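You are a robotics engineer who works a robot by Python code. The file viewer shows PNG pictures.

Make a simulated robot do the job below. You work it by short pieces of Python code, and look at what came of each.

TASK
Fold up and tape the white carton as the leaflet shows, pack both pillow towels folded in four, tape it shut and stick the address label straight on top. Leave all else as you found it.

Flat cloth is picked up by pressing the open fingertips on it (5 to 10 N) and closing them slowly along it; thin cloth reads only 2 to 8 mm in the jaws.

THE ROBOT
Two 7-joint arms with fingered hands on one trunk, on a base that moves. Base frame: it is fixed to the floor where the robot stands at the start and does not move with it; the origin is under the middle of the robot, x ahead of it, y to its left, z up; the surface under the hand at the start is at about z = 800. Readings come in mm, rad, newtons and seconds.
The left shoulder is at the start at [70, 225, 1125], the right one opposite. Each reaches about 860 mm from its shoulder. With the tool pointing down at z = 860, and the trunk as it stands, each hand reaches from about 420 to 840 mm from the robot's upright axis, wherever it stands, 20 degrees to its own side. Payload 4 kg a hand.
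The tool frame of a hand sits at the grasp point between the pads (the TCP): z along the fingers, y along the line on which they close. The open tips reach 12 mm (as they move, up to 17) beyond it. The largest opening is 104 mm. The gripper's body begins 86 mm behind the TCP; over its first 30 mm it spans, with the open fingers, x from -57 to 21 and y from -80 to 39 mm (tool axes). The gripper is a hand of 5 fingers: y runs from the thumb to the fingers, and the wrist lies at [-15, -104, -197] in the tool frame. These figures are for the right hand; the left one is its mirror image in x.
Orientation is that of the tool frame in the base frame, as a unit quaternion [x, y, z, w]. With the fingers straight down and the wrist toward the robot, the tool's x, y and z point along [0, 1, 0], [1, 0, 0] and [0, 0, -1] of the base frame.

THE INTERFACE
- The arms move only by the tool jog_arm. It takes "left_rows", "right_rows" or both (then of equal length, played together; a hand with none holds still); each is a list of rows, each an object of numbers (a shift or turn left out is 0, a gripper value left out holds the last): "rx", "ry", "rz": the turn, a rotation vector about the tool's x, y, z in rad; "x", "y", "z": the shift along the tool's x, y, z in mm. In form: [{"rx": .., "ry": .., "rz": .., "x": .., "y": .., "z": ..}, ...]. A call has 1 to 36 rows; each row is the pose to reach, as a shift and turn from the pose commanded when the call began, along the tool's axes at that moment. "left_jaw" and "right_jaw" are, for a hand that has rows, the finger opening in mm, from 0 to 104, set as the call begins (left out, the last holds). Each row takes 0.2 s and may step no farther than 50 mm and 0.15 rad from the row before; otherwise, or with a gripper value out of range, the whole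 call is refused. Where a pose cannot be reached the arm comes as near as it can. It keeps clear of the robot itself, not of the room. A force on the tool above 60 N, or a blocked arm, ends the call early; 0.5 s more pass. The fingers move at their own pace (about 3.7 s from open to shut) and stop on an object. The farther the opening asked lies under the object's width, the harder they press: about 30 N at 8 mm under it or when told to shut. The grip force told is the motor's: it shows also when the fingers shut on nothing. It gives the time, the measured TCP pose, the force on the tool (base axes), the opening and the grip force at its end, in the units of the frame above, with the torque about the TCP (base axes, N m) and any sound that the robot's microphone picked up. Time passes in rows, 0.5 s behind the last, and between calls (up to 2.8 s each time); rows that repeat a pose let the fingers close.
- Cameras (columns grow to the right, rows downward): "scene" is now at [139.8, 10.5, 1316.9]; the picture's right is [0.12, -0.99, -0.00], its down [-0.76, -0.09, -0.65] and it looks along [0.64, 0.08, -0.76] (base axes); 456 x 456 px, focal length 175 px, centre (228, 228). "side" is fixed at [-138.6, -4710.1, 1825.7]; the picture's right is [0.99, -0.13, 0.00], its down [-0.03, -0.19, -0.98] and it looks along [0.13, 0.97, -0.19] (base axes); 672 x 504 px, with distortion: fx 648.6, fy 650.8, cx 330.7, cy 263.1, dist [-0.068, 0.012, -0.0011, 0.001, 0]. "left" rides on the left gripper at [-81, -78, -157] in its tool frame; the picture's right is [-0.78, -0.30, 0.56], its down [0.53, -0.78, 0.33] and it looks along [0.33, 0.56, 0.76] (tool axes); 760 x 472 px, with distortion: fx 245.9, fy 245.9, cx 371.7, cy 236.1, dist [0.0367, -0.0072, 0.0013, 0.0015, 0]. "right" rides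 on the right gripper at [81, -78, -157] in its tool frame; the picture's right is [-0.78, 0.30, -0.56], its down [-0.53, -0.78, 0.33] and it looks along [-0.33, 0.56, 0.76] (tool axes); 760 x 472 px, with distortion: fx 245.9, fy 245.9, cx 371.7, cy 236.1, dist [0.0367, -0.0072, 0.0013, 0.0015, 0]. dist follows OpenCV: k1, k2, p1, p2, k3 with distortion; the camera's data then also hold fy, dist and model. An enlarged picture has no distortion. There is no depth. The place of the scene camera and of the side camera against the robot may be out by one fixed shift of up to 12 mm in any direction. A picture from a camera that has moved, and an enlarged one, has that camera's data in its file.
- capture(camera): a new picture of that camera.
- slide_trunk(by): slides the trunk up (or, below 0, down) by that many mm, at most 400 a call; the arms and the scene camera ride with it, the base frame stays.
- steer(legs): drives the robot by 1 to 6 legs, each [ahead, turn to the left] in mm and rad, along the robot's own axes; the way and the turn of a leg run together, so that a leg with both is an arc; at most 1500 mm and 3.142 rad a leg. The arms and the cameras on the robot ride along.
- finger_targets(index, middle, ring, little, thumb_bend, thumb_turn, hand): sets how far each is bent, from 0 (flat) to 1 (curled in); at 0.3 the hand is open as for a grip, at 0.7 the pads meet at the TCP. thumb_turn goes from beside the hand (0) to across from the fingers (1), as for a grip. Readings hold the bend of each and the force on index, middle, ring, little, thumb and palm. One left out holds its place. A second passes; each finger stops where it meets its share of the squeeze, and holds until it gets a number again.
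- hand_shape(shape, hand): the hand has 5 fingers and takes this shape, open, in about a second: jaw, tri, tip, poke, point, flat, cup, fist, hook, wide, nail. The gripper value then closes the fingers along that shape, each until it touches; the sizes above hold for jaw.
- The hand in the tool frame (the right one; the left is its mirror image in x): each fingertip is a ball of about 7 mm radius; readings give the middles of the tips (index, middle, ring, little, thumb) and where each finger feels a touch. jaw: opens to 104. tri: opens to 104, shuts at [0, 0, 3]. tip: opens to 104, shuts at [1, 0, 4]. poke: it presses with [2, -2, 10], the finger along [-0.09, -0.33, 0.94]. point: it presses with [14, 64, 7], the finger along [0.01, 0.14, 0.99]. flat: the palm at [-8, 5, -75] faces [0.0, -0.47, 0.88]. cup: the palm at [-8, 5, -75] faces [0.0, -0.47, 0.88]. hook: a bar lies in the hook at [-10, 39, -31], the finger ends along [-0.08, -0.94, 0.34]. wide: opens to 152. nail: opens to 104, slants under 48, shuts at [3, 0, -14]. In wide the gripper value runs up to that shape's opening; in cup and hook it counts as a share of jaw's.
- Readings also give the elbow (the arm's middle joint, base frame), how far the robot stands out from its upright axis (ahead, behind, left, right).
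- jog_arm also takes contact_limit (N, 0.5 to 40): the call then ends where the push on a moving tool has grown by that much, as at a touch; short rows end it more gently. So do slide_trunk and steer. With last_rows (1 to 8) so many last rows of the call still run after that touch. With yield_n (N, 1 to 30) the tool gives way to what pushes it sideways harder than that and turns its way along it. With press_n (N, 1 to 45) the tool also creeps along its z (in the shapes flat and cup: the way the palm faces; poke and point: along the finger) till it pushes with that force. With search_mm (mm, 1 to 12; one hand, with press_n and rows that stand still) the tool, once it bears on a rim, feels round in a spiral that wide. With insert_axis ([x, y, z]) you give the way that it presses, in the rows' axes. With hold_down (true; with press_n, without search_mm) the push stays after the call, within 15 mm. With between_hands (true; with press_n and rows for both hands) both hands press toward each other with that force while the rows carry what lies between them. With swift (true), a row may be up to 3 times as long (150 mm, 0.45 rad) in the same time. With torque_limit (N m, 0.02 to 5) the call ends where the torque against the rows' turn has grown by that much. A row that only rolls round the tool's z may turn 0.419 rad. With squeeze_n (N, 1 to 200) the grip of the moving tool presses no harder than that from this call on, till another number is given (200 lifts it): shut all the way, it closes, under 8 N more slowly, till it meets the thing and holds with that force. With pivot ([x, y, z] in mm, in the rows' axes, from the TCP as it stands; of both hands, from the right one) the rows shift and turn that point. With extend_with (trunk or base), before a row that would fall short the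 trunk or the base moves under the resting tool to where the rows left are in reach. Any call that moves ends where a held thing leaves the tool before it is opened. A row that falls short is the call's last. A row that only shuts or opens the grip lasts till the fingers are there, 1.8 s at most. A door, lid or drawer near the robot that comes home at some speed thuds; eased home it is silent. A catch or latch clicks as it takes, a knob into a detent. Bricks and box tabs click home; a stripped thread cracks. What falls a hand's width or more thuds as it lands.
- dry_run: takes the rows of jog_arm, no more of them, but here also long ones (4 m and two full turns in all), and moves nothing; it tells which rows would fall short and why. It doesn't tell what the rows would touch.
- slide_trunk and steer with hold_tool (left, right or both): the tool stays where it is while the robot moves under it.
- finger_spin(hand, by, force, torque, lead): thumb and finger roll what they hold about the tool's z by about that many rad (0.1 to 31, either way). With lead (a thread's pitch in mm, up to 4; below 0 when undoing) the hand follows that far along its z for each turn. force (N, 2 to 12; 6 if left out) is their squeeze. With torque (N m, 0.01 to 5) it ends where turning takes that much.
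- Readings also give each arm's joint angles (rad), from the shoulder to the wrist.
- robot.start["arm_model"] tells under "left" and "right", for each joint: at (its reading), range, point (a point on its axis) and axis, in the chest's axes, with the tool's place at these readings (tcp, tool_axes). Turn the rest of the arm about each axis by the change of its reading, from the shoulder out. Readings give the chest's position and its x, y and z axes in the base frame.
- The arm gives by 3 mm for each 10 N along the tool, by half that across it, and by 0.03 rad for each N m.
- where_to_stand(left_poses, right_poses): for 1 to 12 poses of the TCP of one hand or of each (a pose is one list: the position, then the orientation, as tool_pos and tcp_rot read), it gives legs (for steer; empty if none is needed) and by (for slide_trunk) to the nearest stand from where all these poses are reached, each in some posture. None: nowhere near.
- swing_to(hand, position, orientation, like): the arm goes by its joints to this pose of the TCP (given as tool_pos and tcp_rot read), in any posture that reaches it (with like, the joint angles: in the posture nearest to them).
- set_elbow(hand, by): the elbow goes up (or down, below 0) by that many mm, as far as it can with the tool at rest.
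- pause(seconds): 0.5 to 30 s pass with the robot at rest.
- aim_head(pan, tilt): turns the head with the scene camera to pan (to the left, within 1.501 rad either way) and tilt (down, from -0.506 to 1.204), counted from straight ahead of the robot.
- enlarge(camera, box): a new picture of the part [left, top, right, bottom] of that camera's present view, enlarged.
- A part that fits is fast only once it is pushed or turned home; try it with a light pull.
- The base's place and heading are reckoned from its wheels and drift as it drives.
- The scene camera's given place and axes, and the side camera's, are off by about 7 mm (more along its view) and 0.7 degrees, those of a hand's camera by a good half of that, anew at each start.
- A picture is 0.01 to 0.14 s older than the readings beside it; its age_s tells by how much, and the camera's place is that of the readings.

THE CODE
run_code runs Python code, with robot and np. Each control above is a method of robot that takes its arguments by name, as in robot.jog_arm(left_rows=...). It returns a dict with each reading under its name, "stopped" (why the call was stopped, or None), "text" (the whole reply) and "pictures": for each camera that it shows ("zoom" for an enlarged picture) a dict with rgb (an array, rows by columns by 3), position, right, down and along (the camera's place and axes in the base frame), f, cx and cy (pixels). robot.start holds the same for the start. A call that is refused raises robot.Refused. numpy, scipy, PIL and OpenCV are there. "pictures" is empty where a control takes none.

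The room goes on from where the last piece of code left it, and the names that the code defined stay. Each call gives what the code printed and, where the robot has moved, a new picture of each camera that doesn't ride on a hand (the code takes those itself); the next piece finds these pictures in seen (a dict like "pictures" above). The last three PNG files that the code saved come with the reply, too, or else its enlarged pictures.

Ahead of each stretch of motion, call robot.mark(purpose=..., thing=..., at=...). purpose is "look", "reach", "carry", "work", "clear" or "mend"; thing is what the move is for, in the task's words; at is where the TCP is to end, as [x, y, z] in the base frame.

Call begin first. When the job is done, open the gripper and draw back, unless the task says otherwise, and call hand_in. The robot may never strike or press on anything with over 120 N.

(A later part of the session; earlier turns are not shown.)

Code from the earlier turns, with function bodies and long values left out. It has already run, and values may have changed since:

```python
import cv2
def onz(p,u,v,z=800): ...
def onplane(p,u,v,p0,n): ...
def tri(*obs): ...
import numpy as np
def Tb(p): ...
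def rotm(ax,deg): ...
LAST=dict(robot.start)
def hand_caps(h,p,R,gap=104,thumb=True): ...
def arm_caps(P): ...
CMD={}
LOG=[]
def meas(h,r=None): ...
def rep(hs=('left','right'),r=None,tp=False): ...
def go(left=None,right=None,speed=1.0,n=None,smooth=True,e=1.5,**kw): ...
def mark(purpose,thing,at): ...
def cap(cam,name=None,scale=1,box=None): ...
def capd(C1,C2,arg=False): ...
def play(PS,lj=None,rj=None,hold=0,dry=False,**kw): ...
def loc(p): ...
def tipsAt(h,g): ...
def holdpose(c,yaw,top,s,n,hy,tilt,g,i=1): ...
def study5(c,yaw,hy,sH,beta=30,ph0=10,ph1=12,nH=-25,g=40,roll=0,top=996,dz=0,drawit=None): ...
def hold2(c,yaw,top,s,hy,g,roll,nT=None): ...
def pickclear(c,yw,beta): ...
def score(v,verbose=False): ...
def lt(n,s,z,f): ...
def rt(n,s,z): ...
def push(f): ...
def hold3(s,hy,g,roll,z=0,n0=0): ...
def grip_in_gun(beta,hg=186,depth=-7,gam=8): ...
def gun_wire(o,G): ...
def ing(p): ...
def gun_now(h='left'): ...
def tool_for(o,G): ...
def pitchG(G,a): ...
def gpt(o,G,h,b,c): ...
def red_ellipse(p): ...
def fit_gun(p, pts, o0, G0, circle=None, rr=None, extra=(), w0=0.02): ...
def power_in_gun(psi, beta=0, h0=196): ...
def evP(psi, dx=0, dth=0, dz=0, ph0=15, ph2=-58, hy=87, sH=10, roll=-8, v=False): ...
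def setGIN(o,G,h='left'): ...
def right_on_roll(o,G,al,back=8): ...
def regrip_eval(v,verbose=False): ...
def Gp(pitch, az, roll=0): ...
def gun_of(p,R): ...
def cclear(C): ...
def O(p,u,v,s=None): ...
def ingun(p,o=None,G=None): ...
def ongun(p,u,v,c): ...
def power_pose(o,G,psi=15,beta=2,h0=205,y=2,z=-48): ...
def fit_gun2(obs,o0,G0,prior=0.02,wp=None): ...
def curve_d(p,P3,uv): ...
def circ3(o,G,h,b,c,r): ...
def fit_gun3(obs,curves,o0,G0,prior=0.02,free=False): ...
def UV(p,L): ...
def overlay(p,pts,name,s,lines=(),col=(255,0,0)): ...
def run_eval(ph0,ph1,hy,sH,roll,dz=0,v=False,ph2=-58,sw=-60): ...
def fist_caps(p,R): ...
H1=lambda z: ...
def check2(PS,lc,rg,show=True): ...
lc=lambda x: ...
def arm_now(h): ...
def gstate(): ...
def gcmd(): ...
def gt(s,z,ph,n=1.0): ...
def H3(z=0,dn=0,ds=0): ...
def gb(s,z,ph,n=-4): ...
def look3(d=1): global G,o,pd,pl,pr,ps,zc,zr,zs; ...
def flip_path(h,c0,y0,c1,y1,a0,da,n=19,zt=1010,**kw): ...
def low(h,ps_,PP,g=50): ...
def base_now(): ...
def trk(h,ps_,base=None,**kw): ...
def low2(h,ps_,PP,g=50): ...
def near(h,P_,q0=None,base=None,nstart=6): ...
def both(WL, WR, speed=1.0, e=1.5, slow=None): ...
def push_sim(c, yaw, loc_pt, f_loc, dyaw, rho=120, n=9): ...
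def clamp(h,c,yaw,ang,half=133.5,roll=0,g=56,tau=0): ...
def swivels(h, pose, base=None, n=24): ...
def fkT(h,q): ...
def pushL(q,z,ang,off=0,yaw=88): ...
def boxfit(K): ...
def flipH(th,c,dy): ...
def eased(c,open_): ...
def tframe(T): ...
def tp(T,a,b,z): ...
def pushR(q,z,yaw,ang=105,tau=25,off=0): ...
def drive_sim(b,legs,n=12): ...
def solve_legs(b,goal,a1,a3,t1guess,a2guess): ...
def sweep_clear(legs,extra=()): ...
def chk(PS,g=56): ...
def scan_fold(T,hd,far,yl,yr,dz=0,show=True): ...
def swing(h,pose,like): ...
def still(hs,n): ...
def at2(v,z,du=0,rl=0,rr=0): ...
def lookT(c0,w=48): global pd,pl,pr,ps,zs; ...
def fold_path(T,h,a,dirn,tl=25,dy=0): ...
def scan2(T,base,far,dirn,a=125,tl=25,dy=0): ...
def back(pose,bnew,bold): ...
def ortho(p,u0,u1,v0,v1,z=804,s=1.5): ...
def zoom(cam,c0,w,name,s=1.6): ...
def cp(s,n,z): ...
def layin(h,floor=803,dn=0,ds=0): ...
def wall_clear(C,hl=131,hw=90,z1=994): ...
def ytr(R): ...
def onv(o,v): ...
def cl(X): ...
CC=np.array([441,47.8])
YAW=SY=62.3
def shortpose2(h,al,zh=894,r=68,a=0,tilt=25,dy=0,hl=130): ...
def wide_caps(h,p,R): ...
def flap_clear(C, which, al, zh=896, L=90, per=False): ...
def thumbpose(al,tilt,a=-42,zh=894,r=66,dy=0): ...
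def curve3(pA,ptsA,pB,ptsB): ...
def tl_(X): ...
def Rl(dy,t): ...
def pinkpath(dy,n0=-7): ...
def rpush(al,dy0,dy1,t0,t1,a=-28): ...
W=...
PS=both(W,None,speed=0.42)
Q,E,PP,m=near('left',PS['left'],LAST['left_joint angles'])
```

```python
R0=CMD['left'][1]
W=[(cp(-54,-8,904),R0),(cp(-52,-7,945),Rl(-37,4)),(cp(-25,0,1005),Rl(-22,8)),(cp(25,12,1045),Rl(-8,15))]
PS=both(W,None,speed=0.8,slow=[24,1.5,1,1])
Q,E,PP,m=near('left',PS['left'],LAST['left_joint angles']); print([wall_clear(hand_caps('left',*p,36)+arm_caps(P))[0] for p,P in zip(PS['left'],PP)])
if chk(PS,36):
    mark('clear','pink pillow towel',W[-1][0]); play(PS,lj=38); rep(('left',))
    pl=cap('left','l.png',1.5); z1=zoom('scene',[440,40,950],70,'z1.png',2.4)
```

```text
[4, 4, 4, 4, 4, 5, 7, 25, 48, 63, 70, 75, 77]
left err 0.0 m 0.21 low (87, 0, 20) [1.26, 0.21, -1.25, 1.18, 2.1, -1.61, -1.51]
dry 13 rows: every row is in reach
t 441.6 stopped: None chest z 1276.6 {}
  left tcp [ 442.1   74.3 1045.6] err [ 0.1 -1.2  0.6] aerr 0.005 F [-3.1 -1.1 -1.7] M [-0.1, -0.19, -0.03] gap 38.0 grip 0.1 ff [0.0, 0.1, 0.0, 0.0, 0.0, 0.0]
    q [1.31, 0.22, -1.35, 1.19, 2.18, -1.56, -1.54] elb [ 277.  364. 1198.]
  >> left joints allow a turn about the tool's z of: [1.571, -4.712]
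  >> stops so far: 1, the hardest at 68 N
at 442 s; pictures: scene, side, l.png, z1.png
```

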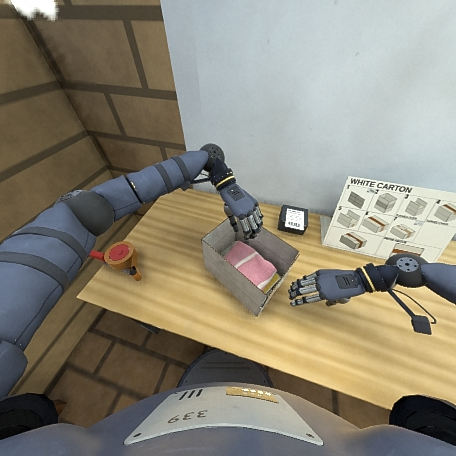

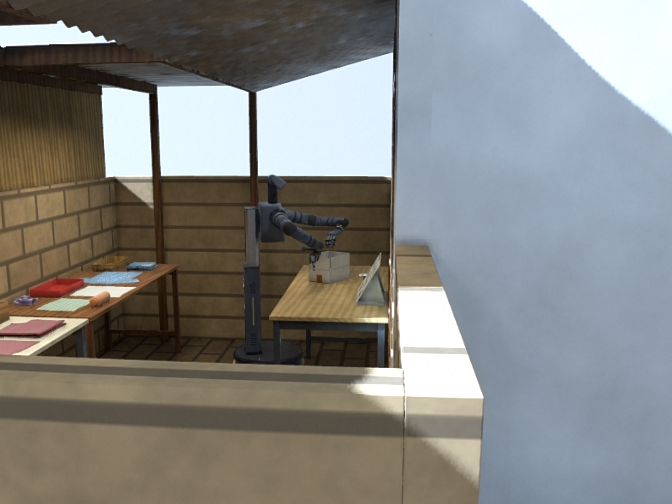

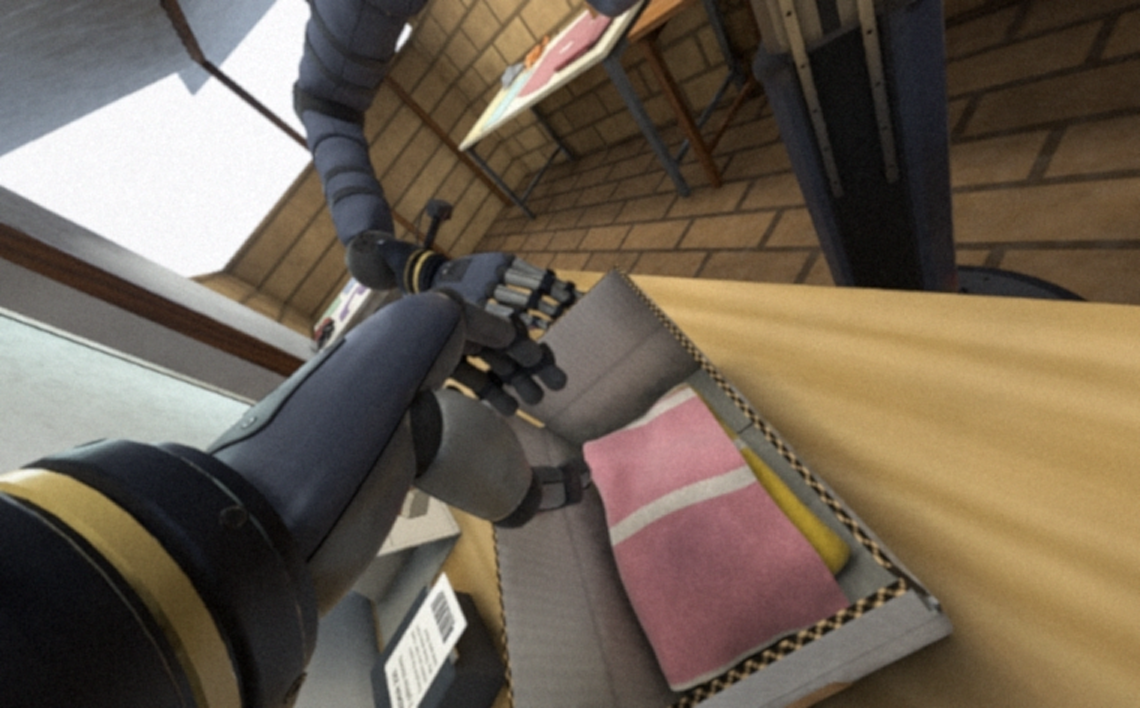

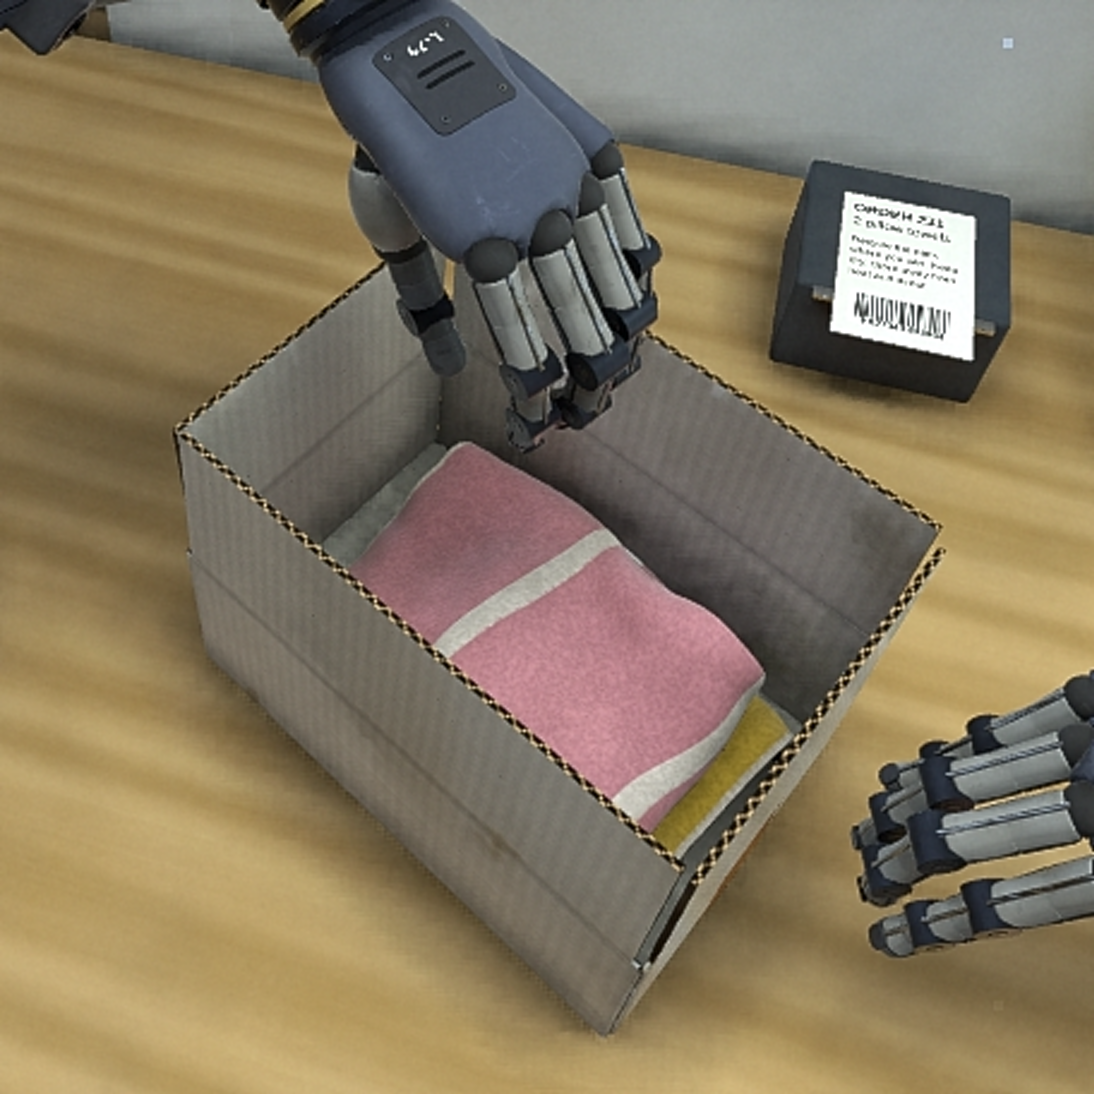

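```python
z1['S']=2.4
for n_,obs in {'fold spine corner':(O(z1,764,680),O(pl,583,446)),'stripe spine':(O(z1,608,537),O(pl,611,535)),'free spine corner':(O(z1,463,443),O(pl,674,690))}.items():
    X,e=tri(*obs); print(n_,cl(X),e)
for r_ in curve3(z1,[(450,640),(480,612),(520,587),(570,560)],pl,[(752,474),(710,487),(670,503),(635,522),(611,535)]): print(r_)
for r_ in curve3(z1,[(630,800),(660,780),(700,752)],pl,[(692,390),(665,405),(640,420),(620,430)]): print(r_)
z2=zoom('left',cp(0,0,855),150,'z2.png',1.5); z3=zoom('scene',cp(-10,-10,860),36,'z3.png',2)
```

```text
fold spine corner [-96. -61. 873.] [1.3, 1.3]
stripe spine [  2. -66. 876.] [1.0, 1.0]
free spine corner [101. -74. 851.] [0.6, 0.6]
([17.0, 32.0, 884.0], 0.2)
([15.0, 13.0, 888.0], 0.1)
([11.0, -11.0, 887.0], 0.1)
([5.0, -42.0, 880.0], 0.1)
([-85.0, 24.0, 862.0], 0.1)
([-89.0, 6.0, 860.0], 0.0)
([-94.0, -17.0, 859.0], 0.1)
at 442 s; pictures: z2.png, z3.png
```

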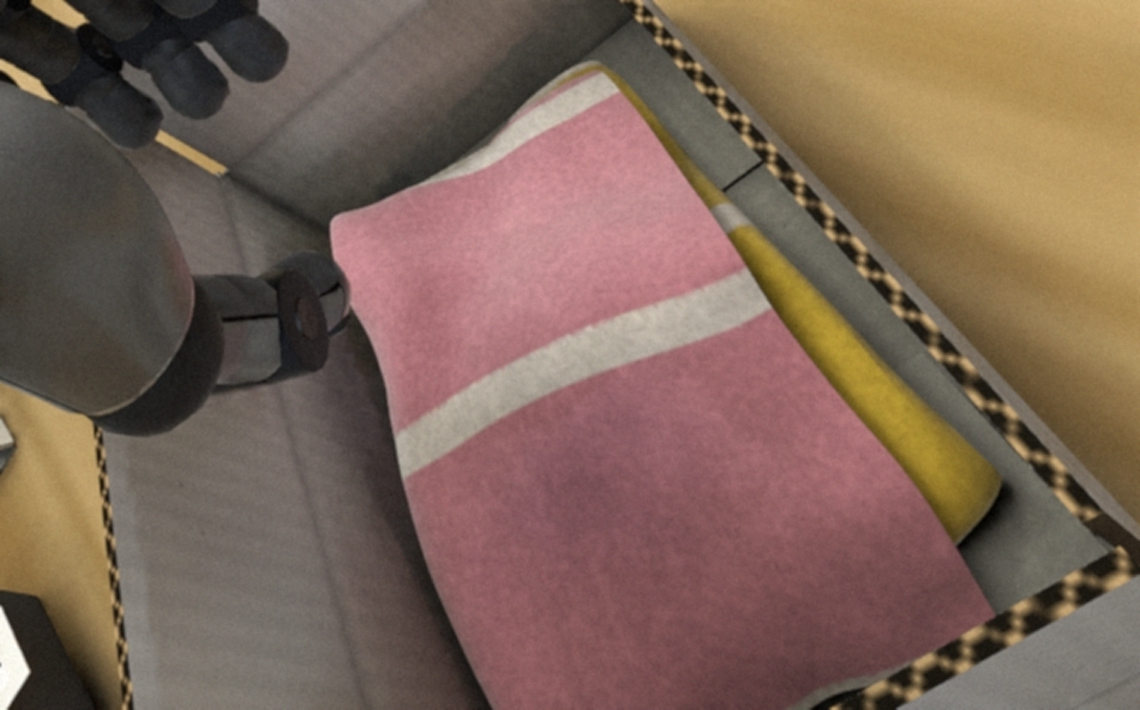

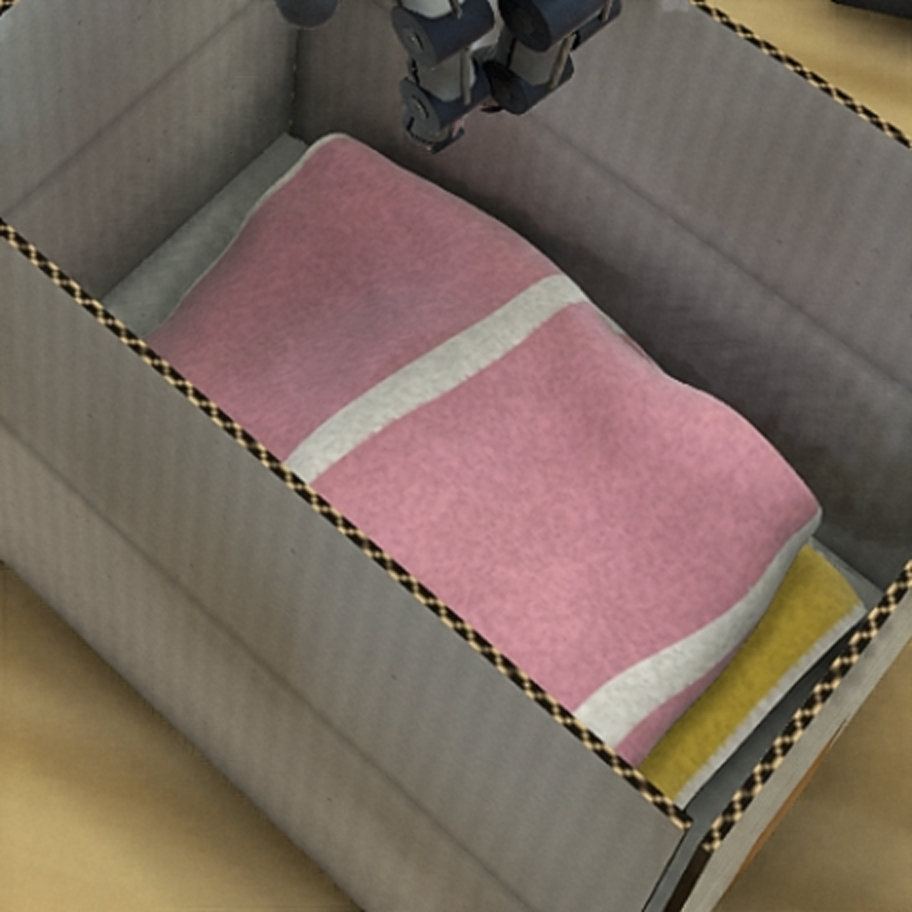

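```python
zA=zoom('left',cp(45,0,865),75,None); zB=zoom('scene',cp(35,0,865),24,None)
def sweep(pA,pB,s0,s1,n0,n1,zs_,res=2.5,win=14,s_lo=1.2,s_hi=5):
    S,N=np.meshgrid(np.arange(s0,s1,1/res),np.arange(n0,n1,1/res),indexing='ij'); Rz=rotm('z',YAW)
    XY=np.stack([S,N,S*0],-1).reshape(-1,3)@Rz.T+np.r_[CC,0]; G=[cv2.cvtColor(p['raw']['rgb'],cv2.COLOR_RGB2GRAY).astype(np.float32) for p in (pA,pB)]; out=[]
    def fastproj(p,X):
        X=X-np.array(p['position']); d=X@np.array(p['along']); return np.stack([p['f']*(X@np.array(p['right']))/d+p['cx'],p.get('fy',p['f'])*(X@np.array(p['down']))/d+p['cy']],1)
    for z in zs_:
        I=[]
        for p,g in zip((pA,pB),G):
            uv=fastproj(p,XY+[0,0,z]).reshape(S.shape+(2,)).astype(np.float32); im=np.log(cv2.remap(g,uv[...,0],uv[...,1],cv2.INTER_LINEAR)+5)
            I.append(cv2.GaussianBlur(im,(0,0),s_lo)-cv2.GaussianBlur(im,(0,0),s_hi))
        k=(int(win*res),)*2; bl=lambda x:cv2.blur(x,k)
        out.append(bl(I[0]*I[1])/np.sqrt(bl(I[0]**2)*bl(I[1]**2)+1e-12))
    return np.array(out),S,N
zs_=np.arange(830,905,1.0); V,S_,N_=sweep(zA,zB,-40,115,-70,60,zs_)
Z=zs_[V.argmax(0)]; C_=V.max(0)
for i in range(10,S_.shape[0],25): print('%4.0f'%S_[i,0],' '.join('%3.0f(%.1f)'%(Z[i,j],C_[i,j]) for j in range(25,S_.shape[1],38)))
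print(N_[0,25::38])
```

```text
-36 904(0.8) 862(0.3) 834(0.3) 835(0.2) 836(0.2) 845(0.0) 837(0.0) 862(0.0)
 -26 843(0.1) 840(0.2) 850(0.2) 853(0.2) 835(0.2) 867(0.1) 842(0.3) 842(0.0)
 -16 866(0.5) 850(0.4) 849(0.3) 867(0.3) 864(0.2) 857(0.2) 846(0.3) 842(0.0)
  -6 832(0.2) 880(0.7) 881(0.5) 883(0.7) 903(0.3) 900(0.7) 847(0.1) 862(0.2)
   4 864(0.3) 879(0.6) 881(0.6) 883(0.7) 886(0.6) 899(0.3) 889(0.3) 880(0.4)
  14 874(0.6) 877(0.7) 880(0.6) 883(0.7) 884(0.8) 872(0.4) 845(0.2) 880(0.2)
  24 880(0.6) 904(0.3) 898(0.2) 884(0.4) 884(0.7) 883(0.8) 878(0.3) 841(0.3)
  34 881(0.9) 904(0.4) 887(0.4) 848(0.4) 830(0.2) 842(0.1) 838(0.4) 843(0.3)
  44 878(0.9) 873(0.1) 863(0.3) 847(0.2) 862(0.2) 845(0.3) 893(0.3) 830(0.2)
  54 875(0.9) 840(0.2) 894(0.3) 854(0.3) 848(0.2) 835(0.2) 895(0.2) 850(0.2)
  64 861(0.2) 896(0.5) 890(0.3) 849(0.2) 869(0.3) 830(0.2) 895(0.2) 830(0.3)
  74 860(0.1) 880(0.2) 904(0.3) 895(0.3) 840(0.3) 882(0.2) 888(0.2) 849(0.3)
  84 895(0.6) 856(0.2) 857(0.3) 842(0.3) 894(0.5) 852(0.2) 874(0.3) 837(0.5)
  94 901(0.0) 901(0.0) 885(0.3) 902(0.3) 888(0.3) 876(0.3) 830(0.1) 862(0.5)
 104 896(0.0) 904(0.0) 852(0.0) 885(0.1) 882(0.5) 876(0.3) 870(0.2) 894(0.2)
 114 887(0.0) 901(0.0) 887(0.0) 837(0.0) 871(0.0) 878(0.1) 873(0.2) 894(0.2)
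[-60.  -44.8 -29.6 -14.4   0.8  16.   31.2  46.4]
at 442 s; pictures: 789_zoom.png, 791_zoom.png
```

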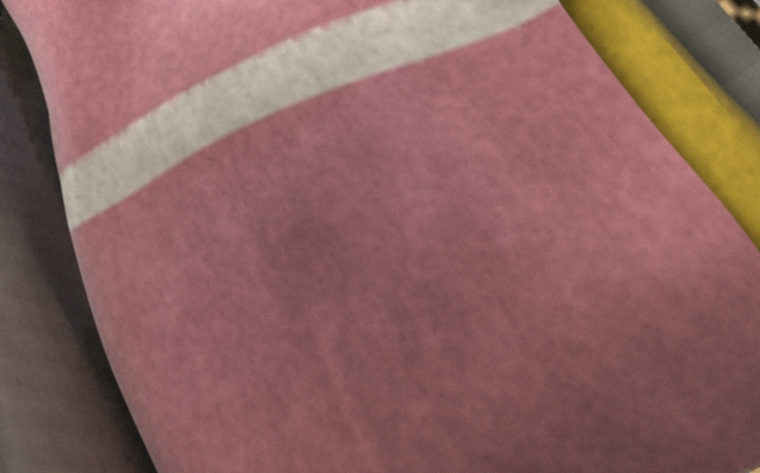

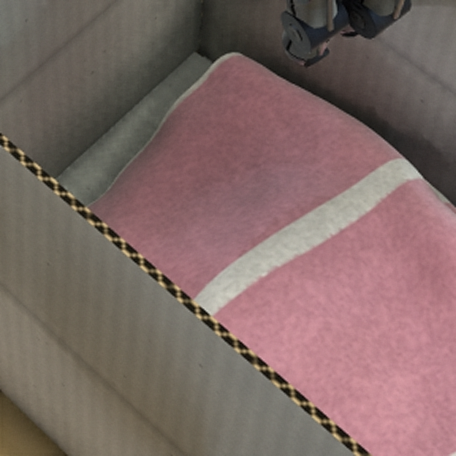

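```python
z2['S']=1.5; es=rotm('z',YAW)@[1,0,0]; en=rotm('z',YAW)@[0,1,0]
print(cl(z2['position']))
print('yellow stripe spine',[cl(onplane(*O(z2,735,215),cp(s,0,0),es)).tolist() for s in (-26,-22,-18)])
print('yellow fold corner',[cl(onplane(*O(z2,1000,478),cp(s,0,0),es)).tolist() for s in (72,78,84)])
print('floor edge',[cl(onplane(*O(z2,742,178),cp(s,0,0),es)).tolist() for s in (-42,-40,-38)], cl(onz(*O(z2,742,178),808)))
print('pink stripe open end',[cl(onz(*O(z2,760,293),z)).tolist() for z in (860,880)])
z4=zoom('left',cp(60,55,850),55,'z4.png',1.5); z5=zoom('left',cp(100,-10,850),90,'z5.png',1.5)
```

```text
[ 150.   84. 1174.]
yellow stripe spine [[-26.0, 68.0, 828.0], [-22.0, 68.0, 836.0], [-18.0, 69.0, 844.0]]
yellow fold corner [[72.0, 79.0, 815.0], [78.0, 79.0, 843.0], [84.0, 80.0, 870.0]]
floor edge [[-42.0, 78.0, 816.0], [-40.0, 78.0, 820.0], [-38.0, 78.0, 824.0]] [-47.  78. 808.]
pink stripe open end [[15.0, 61.0, 860.0], [23.0, 62.0, 880.0]]
at 442 s; pictures: z4.png, z5.png
```

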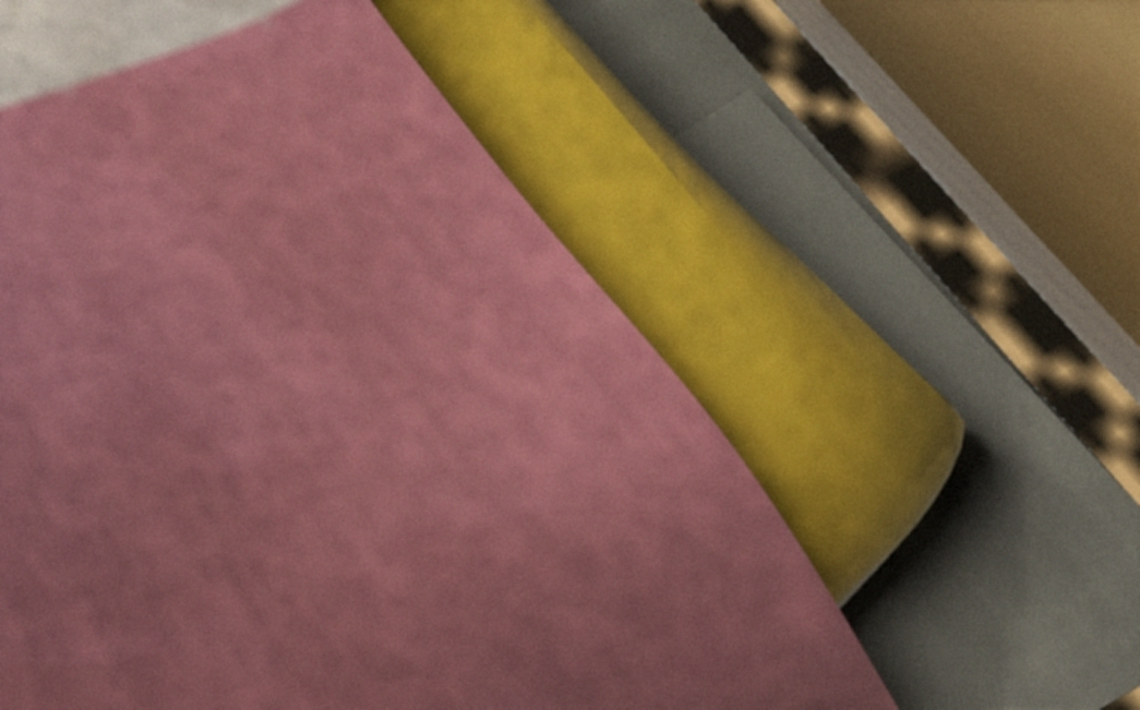

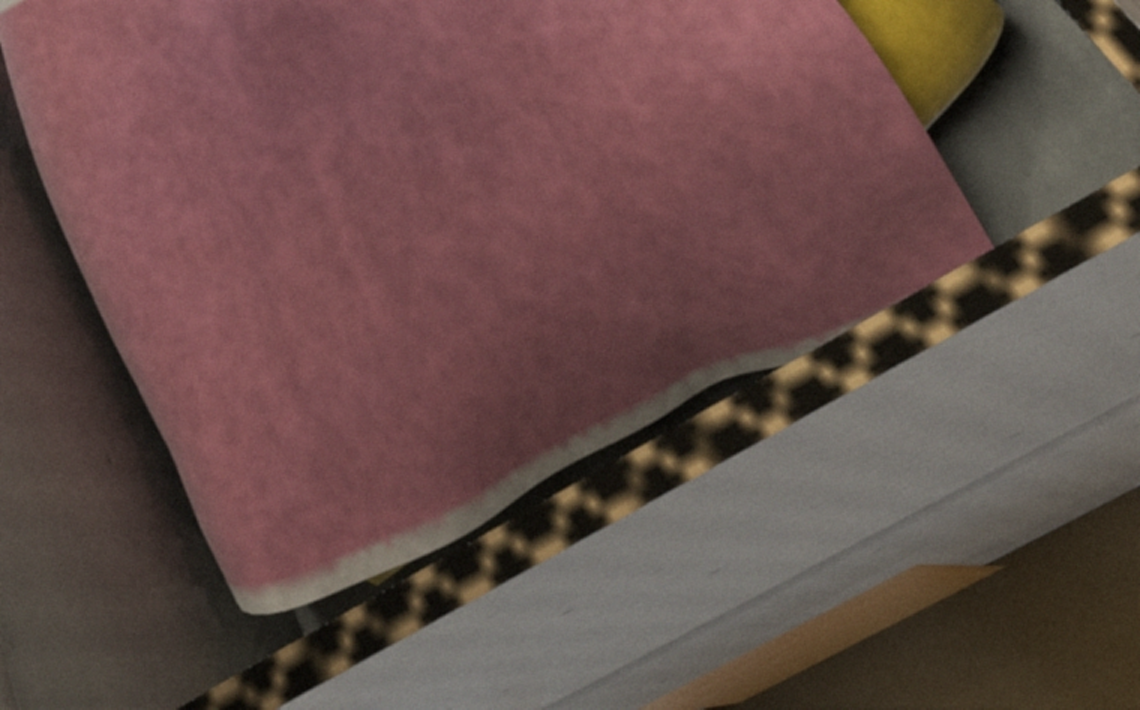

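```python
W=[(cp(20,8,985),Rl(-5,2)),(cp(20,10,905),Rl(-3,-12)),(cp(20,10,872),Rl(-3,-14))]
PS=both(W,None,speed=0.8,slow=[1,1,2])
Q,E,PP,m=near('left',PS['left'],LAST['left_joint angles']); print([wall_clear(hand_caps('left',*p,20)+arm_caps(P))[0] for p,P in zip(PS['left'],PP)], wall_clear(hand_caps('left',cp(20,10,845),Rl(-3,-14),20)))
if chk(PS,20):
    mark('work','pink pillow towel',cp(20,10,850)); play(PS,lj=16); rep(('left',))
    go(left=[(cp(20,10,846),Rl(-3,-14))],n=5,contact_limit=5); rep(('left',),tp=True)
    pl=cap('left','l.png',1.5); z3=zoom('scene',cp(-10,-10,860),36,'z3.png',2)
```

```text
[73, 60, 47, 45, 39, 39, 36, 30] (3, 2)
left err 0.0 m 0.45 low (57, 7, 8) [1.14, 0.13, -1.53, 1.25, 1.57, -1.32, -1.32]
dry 8 rows: every row is in reach
t 443.6 stopped: None chest z 1277.5 {}
  left tcp [441.   69.4 872.7] err [-0.4 -0.7  0.7] aerr 0.004 F [-1.5 -0.4  2.3] M [0.03, -0.12, 0.09] gap 16.1 grip 0.1 ff [0.0, 0.0, 0.0, 0.0, 0.1, 0.0]
    q [1.23, 0.12, -1.67, 1.25, 1.69, -1.23, -1.32] elb [ 281.  330. 1166.]
  >> left joints allow a turn about the tool's z of: [1.222, -2.967]
  >> stops so far: 1, the hardest at 68 N
t 445.1 stopped: stopped in row 4 (left hand): the force on the tool changed by as much as was asked; the commanded pose now lies on the row's line, as far along as the tool got chest z 1276.7 {}
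  left tcp [440.4  68.7 862.9] err [-1.  -1.5  1.2] aerr 0.001 F [-1.6 -1.1  3.9] M [0.08, -0.04, -0.02] gap 15.4 grip 0.1 ff [0.0, 0.0, 0.0, 0.1, 0.0, 0.0]
    q [1.23, 0.11, -1.69, 1.23, 1.7, -1.21, -1.33] elb [ 281.  327. 1163.]
    tips [[428.7, 60.6, 855.4], [444.3, 52.1, 854.7], [456.0, 42.2, 860.1], [467.6, 30.3, 869.9], [448.6, 82.7, 864.0]]
  >> left joints allow a turn about the tool's z of: [1.222, -2.967]
  >> stops so far: 1, the hardest at 68 N
  >> stopped in row 4 (left hand): the force on the tool changed by as much as was asked; the commanded pose now lies on the row's line, as far along as the tool got
at 445 s; pictures: scene, side, l.png, z3.png
```

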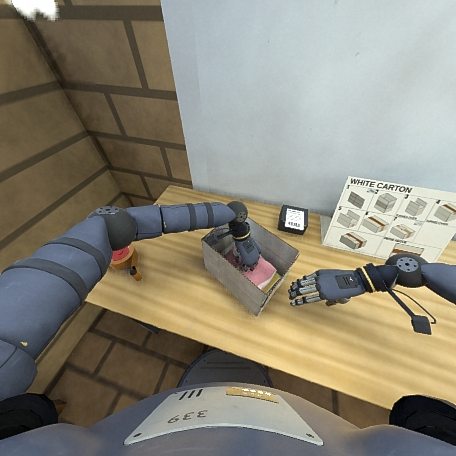

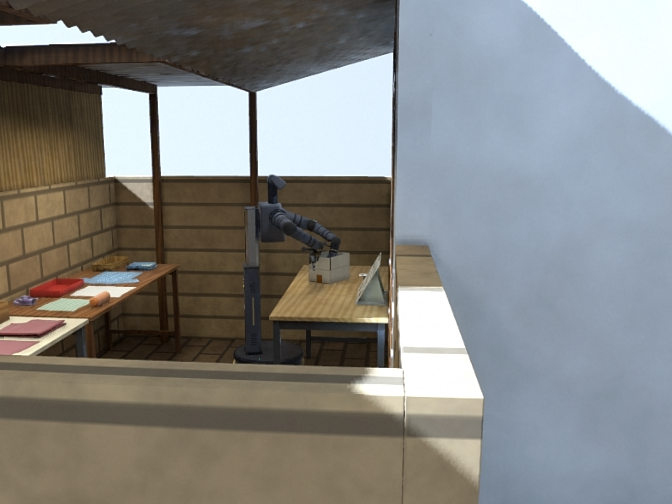

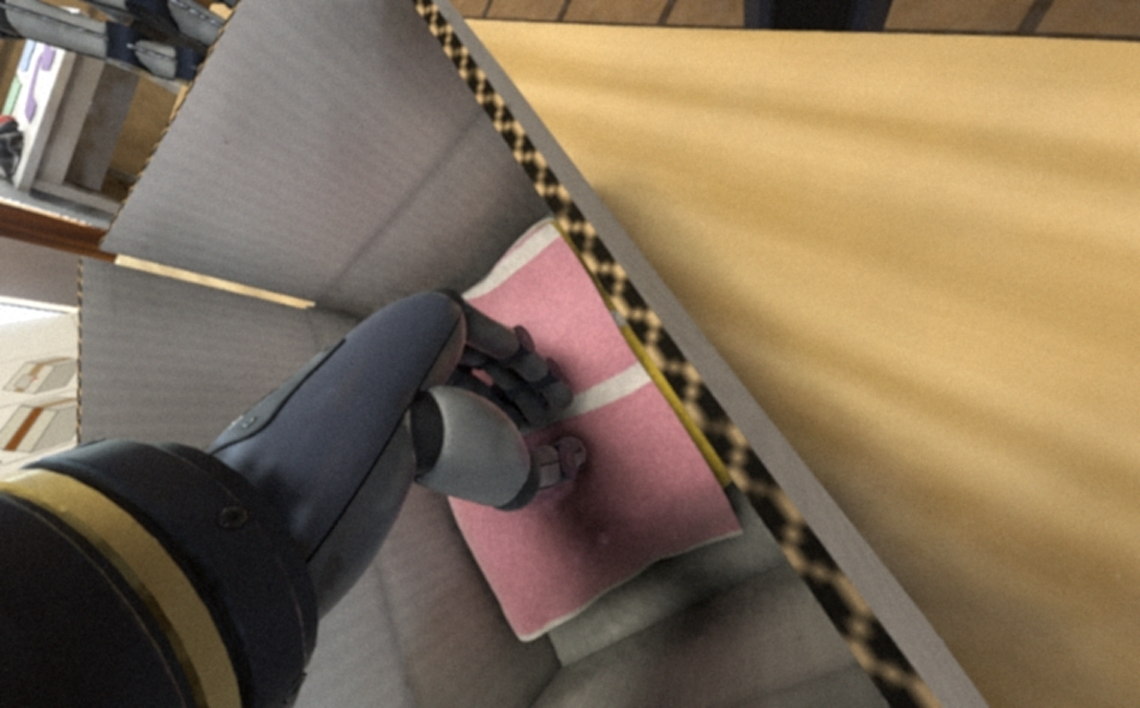

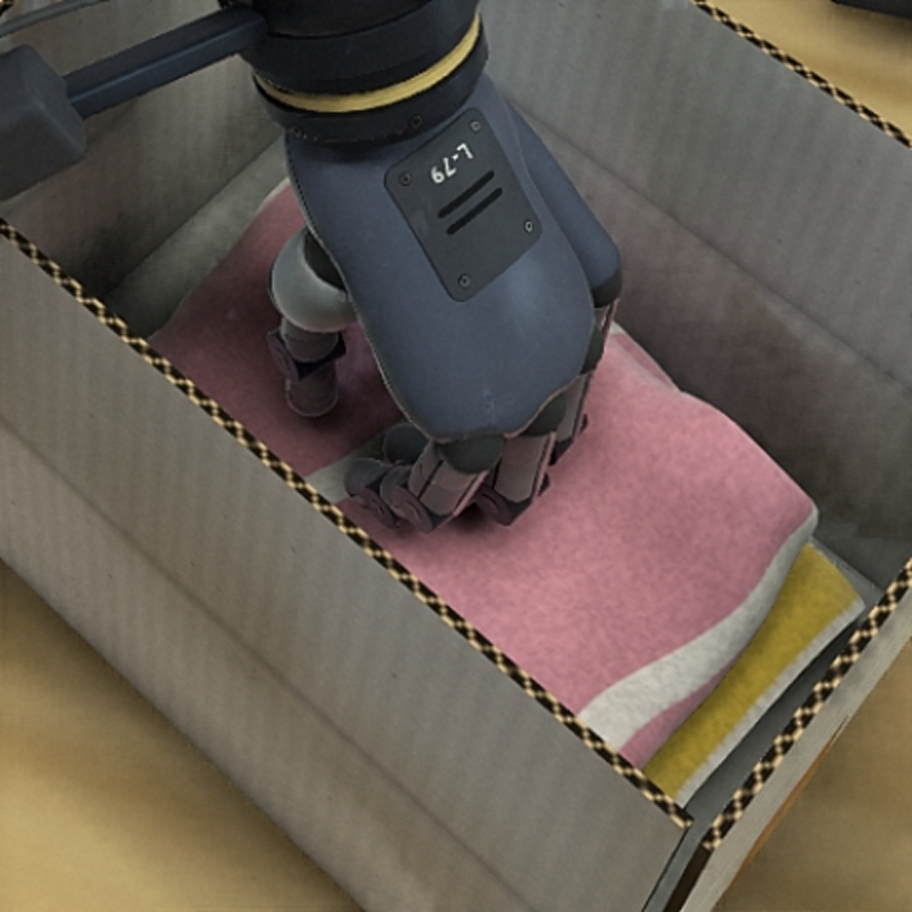

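```python
zz=zoom('scene',[460,70,950],70,None); zz['S']=2.4
for q in [(430,632),(490,598),(520,555),(555,538),(568,495)]: print(q,[cl(onz(*O(zz,*q),z)).tolist() for z in (850,865,880)])
print('lead stripe',[[cl(onz(*O(zz,*q),z)).tolist() for z in (955,970)] for q in [(360,535),(450,470),(540,385)]])
print([ (l['t'],Tb(l['left_contact_force']).round(1).tolist()) for l in LOG[-4:]])
z4=zoom('left',cp(60,0,850),110,'z4.png',1.5)
```

```text
(430, 632) [[78.0, 18.0, 850.0], [72.0, 24.0, 865.0], [65.0, 31.0, 880.0]]
(490, 598) [[70.0, -18.0, 850.0], [64.0, -10.0, 865.0], [58.0, -3.0, 880.0]]
(520, 555) [[76.0, -48.0, 850.0], [70.0, -40.0, 865.0], [64.0, -32.0, 880.0]]
(555, 538) [[70.0, -69.0, 850.0], [64.0, -60.0, 865.0], [58.0, -52.0, 880.0]]
(568, 495) [[84.0, -95.0, 850.0], [77.0, -86.0, 865.0], [71.0, -77.0, 880.0]]
lead stripe [[[91.0, 49.0, 955.0], [83.0, 56.0, 970.0]], [[87.0, -4.0, 955.0], [80.0, 4.0, 970.0]], [[92.0, -71.0, 955.0], [84.0, -60.0, 970.0]]]
[(437.8, [-1.7, 0.7, -0.7]), (441.6, [-3.1, -1.1, -1.7]), (443.6, [-1.5, -0.4, 2.3]), (445.1, [-1.6, -1.1, 3.9])]
at 445 s; pictures: z4.png
```

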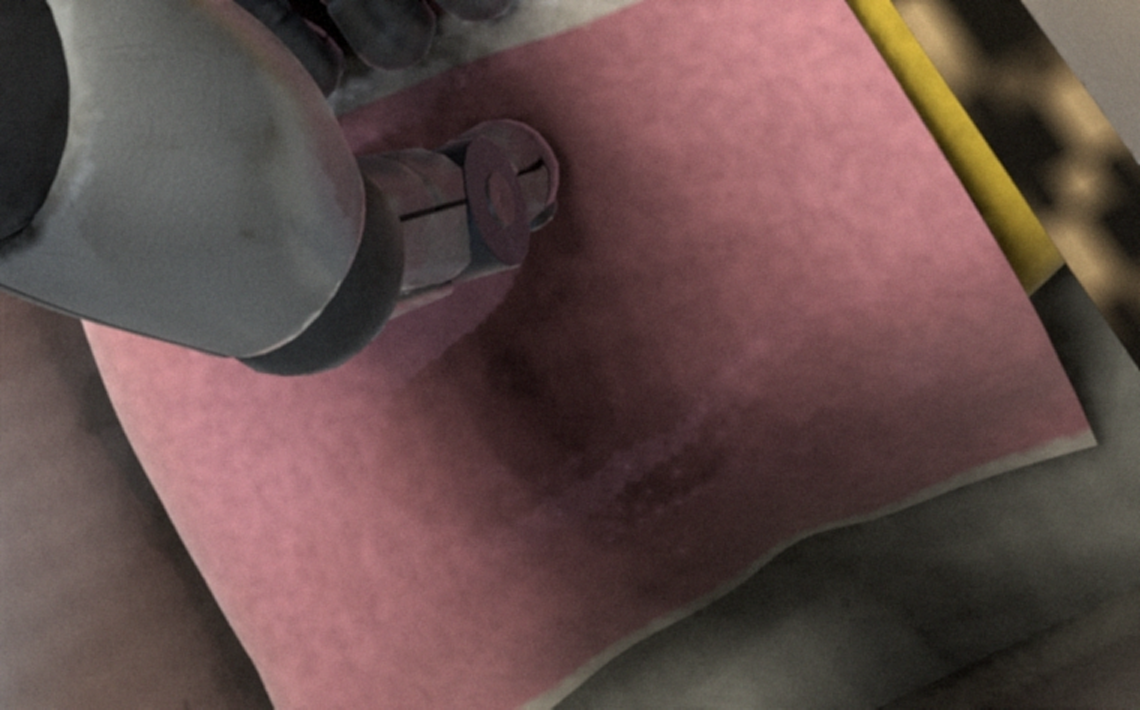

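```python
tipM=CMD['left'][0]+CMD['left'][1]@tipsAt('left',16)[1]; print(cl(tipM))
def pin(g,t):
    R_=Rl(-3,t); return tipM+[0,0,-1.5]-R_@tipsAt('left',g)[1],R_
P_=[pin(16+54*i/10,np.interp(i,[0,3,10],[-14,-5,-3])) for i in range(1,11)]
print([wall_clear(hand_caps('left',*p,16+5.4*(i+1))) for i,p in enumerate(P_)],[cl(p[0]+p[1]@tipsAt('left',16+5.4*(i+1))[4]).tolist() for i,p in enumerate(P_)])
mark('work','pink pillow towel',P_[-1][0])
play({'left':P_},lj=70); rep(('left',),tp=True)
pl=cap('left','l.png',1.5); z3=zoom('scene',cp(-10,-10,860),36,'z3.png',2)
```

```text
[  6.  -0. 854.]
[(16, 2), (12, 2), (7, 0), (4, 0), (1, 0), (-3, 0), (-6, 0), (-9, 0), (-11, 0), (-14, 0)] [[42.0, 9.0, 860.0], [47.0, 9.0, 859.0], [53.0, 8.0, 858.0], [58.0, 8.0, 858.0], [64.0, 8.0, 858.0], [69.0, 7.0, 858.0], [75.0, 7.0, 858.0], [80.0, 7.0, 858.0], [85.0, 7.0, 858.0], [91.0, 6.0, 858.0]]
t 447.6 stopped: None chest z 1276.7 {}
  left tcp [456.   94.3 859.3] err [ 0.2 -0.1  0.6] aerr 0.005 F [-2.5 -3.2  0.4] M [0.25, -0.31, -0.1] gap 43.2 grip 2.2 ff [0.0, 0.1, 0.1, 0.0, 0.1, 0.0]
    q [1.16, 0.15, -1.57, 1.06, 1.85, -1.3, -1.6] elb [ 270.  336. 1145.]
    tips [[435.4, 72.7, 854.9], [450.2, 62.3, 854.1], [465.6, 57.5, 857.3], [477.6, 48.7, 870.2], [467.7, 115.3, 858.5]]
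  >> left joints allow a turn about the tool's z of: [1.571, -3.316]
  >> stops so far: 1, the hardest at 68 N
at 448 s; pictures: scene, side, l.png, z3.png
```

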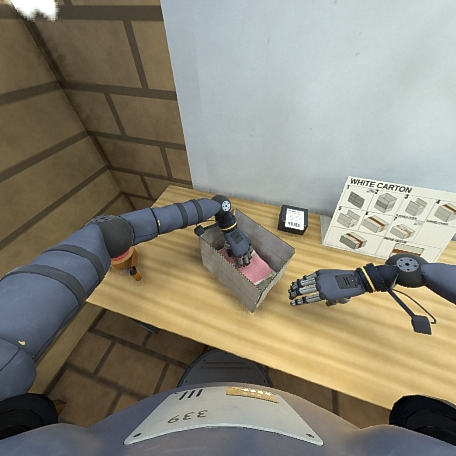

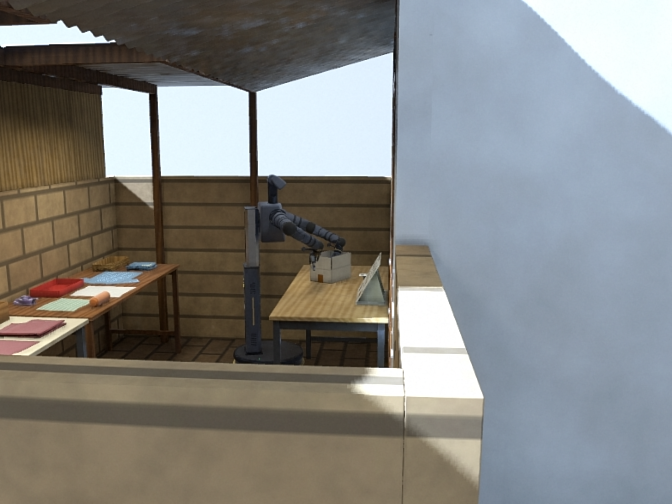

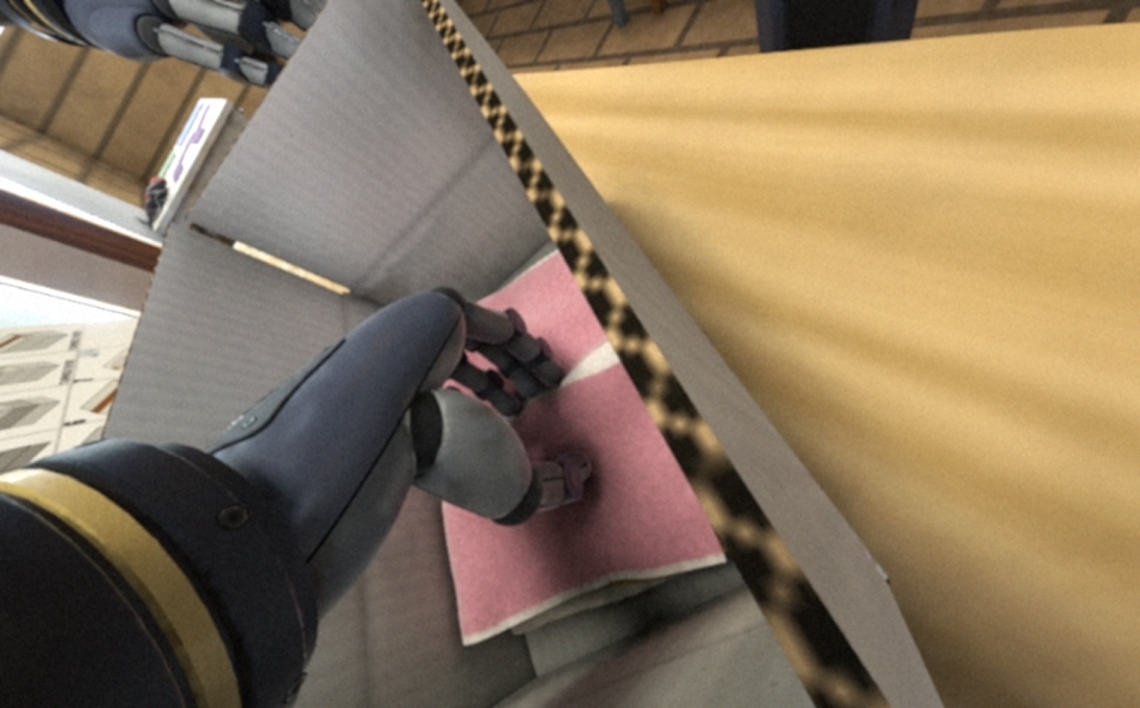

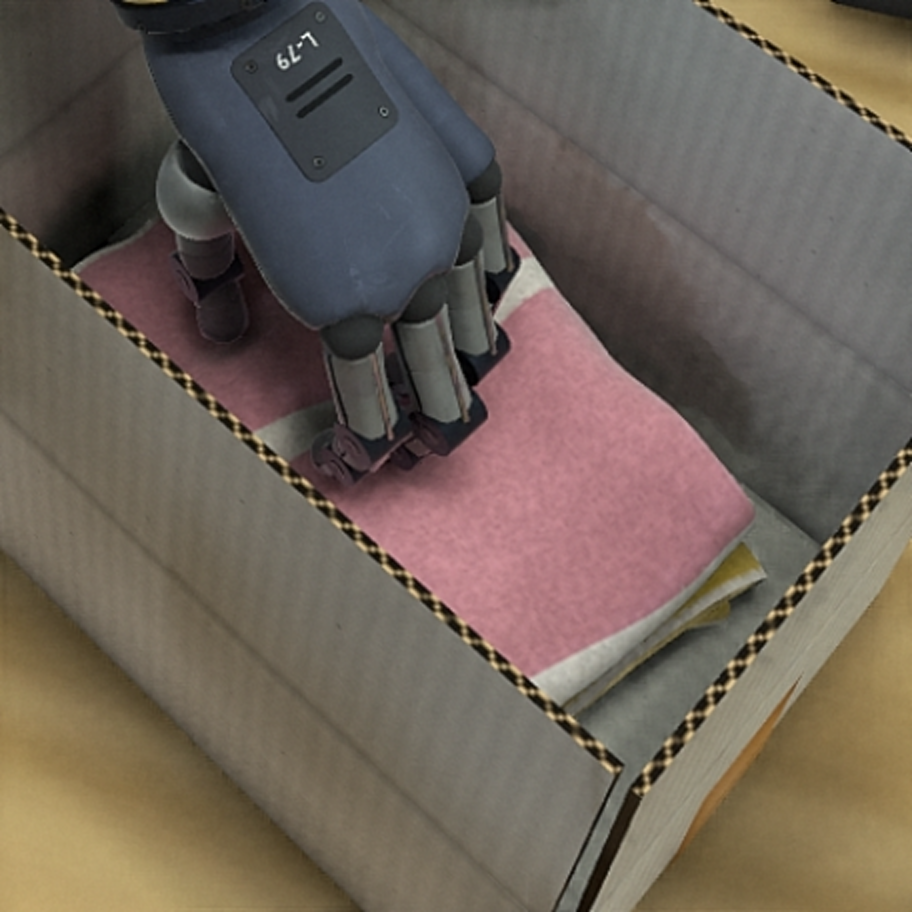

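```python
z1=zoom('scene',[440,40,950],70,'z1.png',2.4); z2=zoom('scene',cp(-85,-20,835),14,'z2.png',2); z4=zoom('left',cp(110,-10,850),80,'z4.png',1.5)
```

```text
at 448 s; pictures: z1.png, z2.png, z4.png
```

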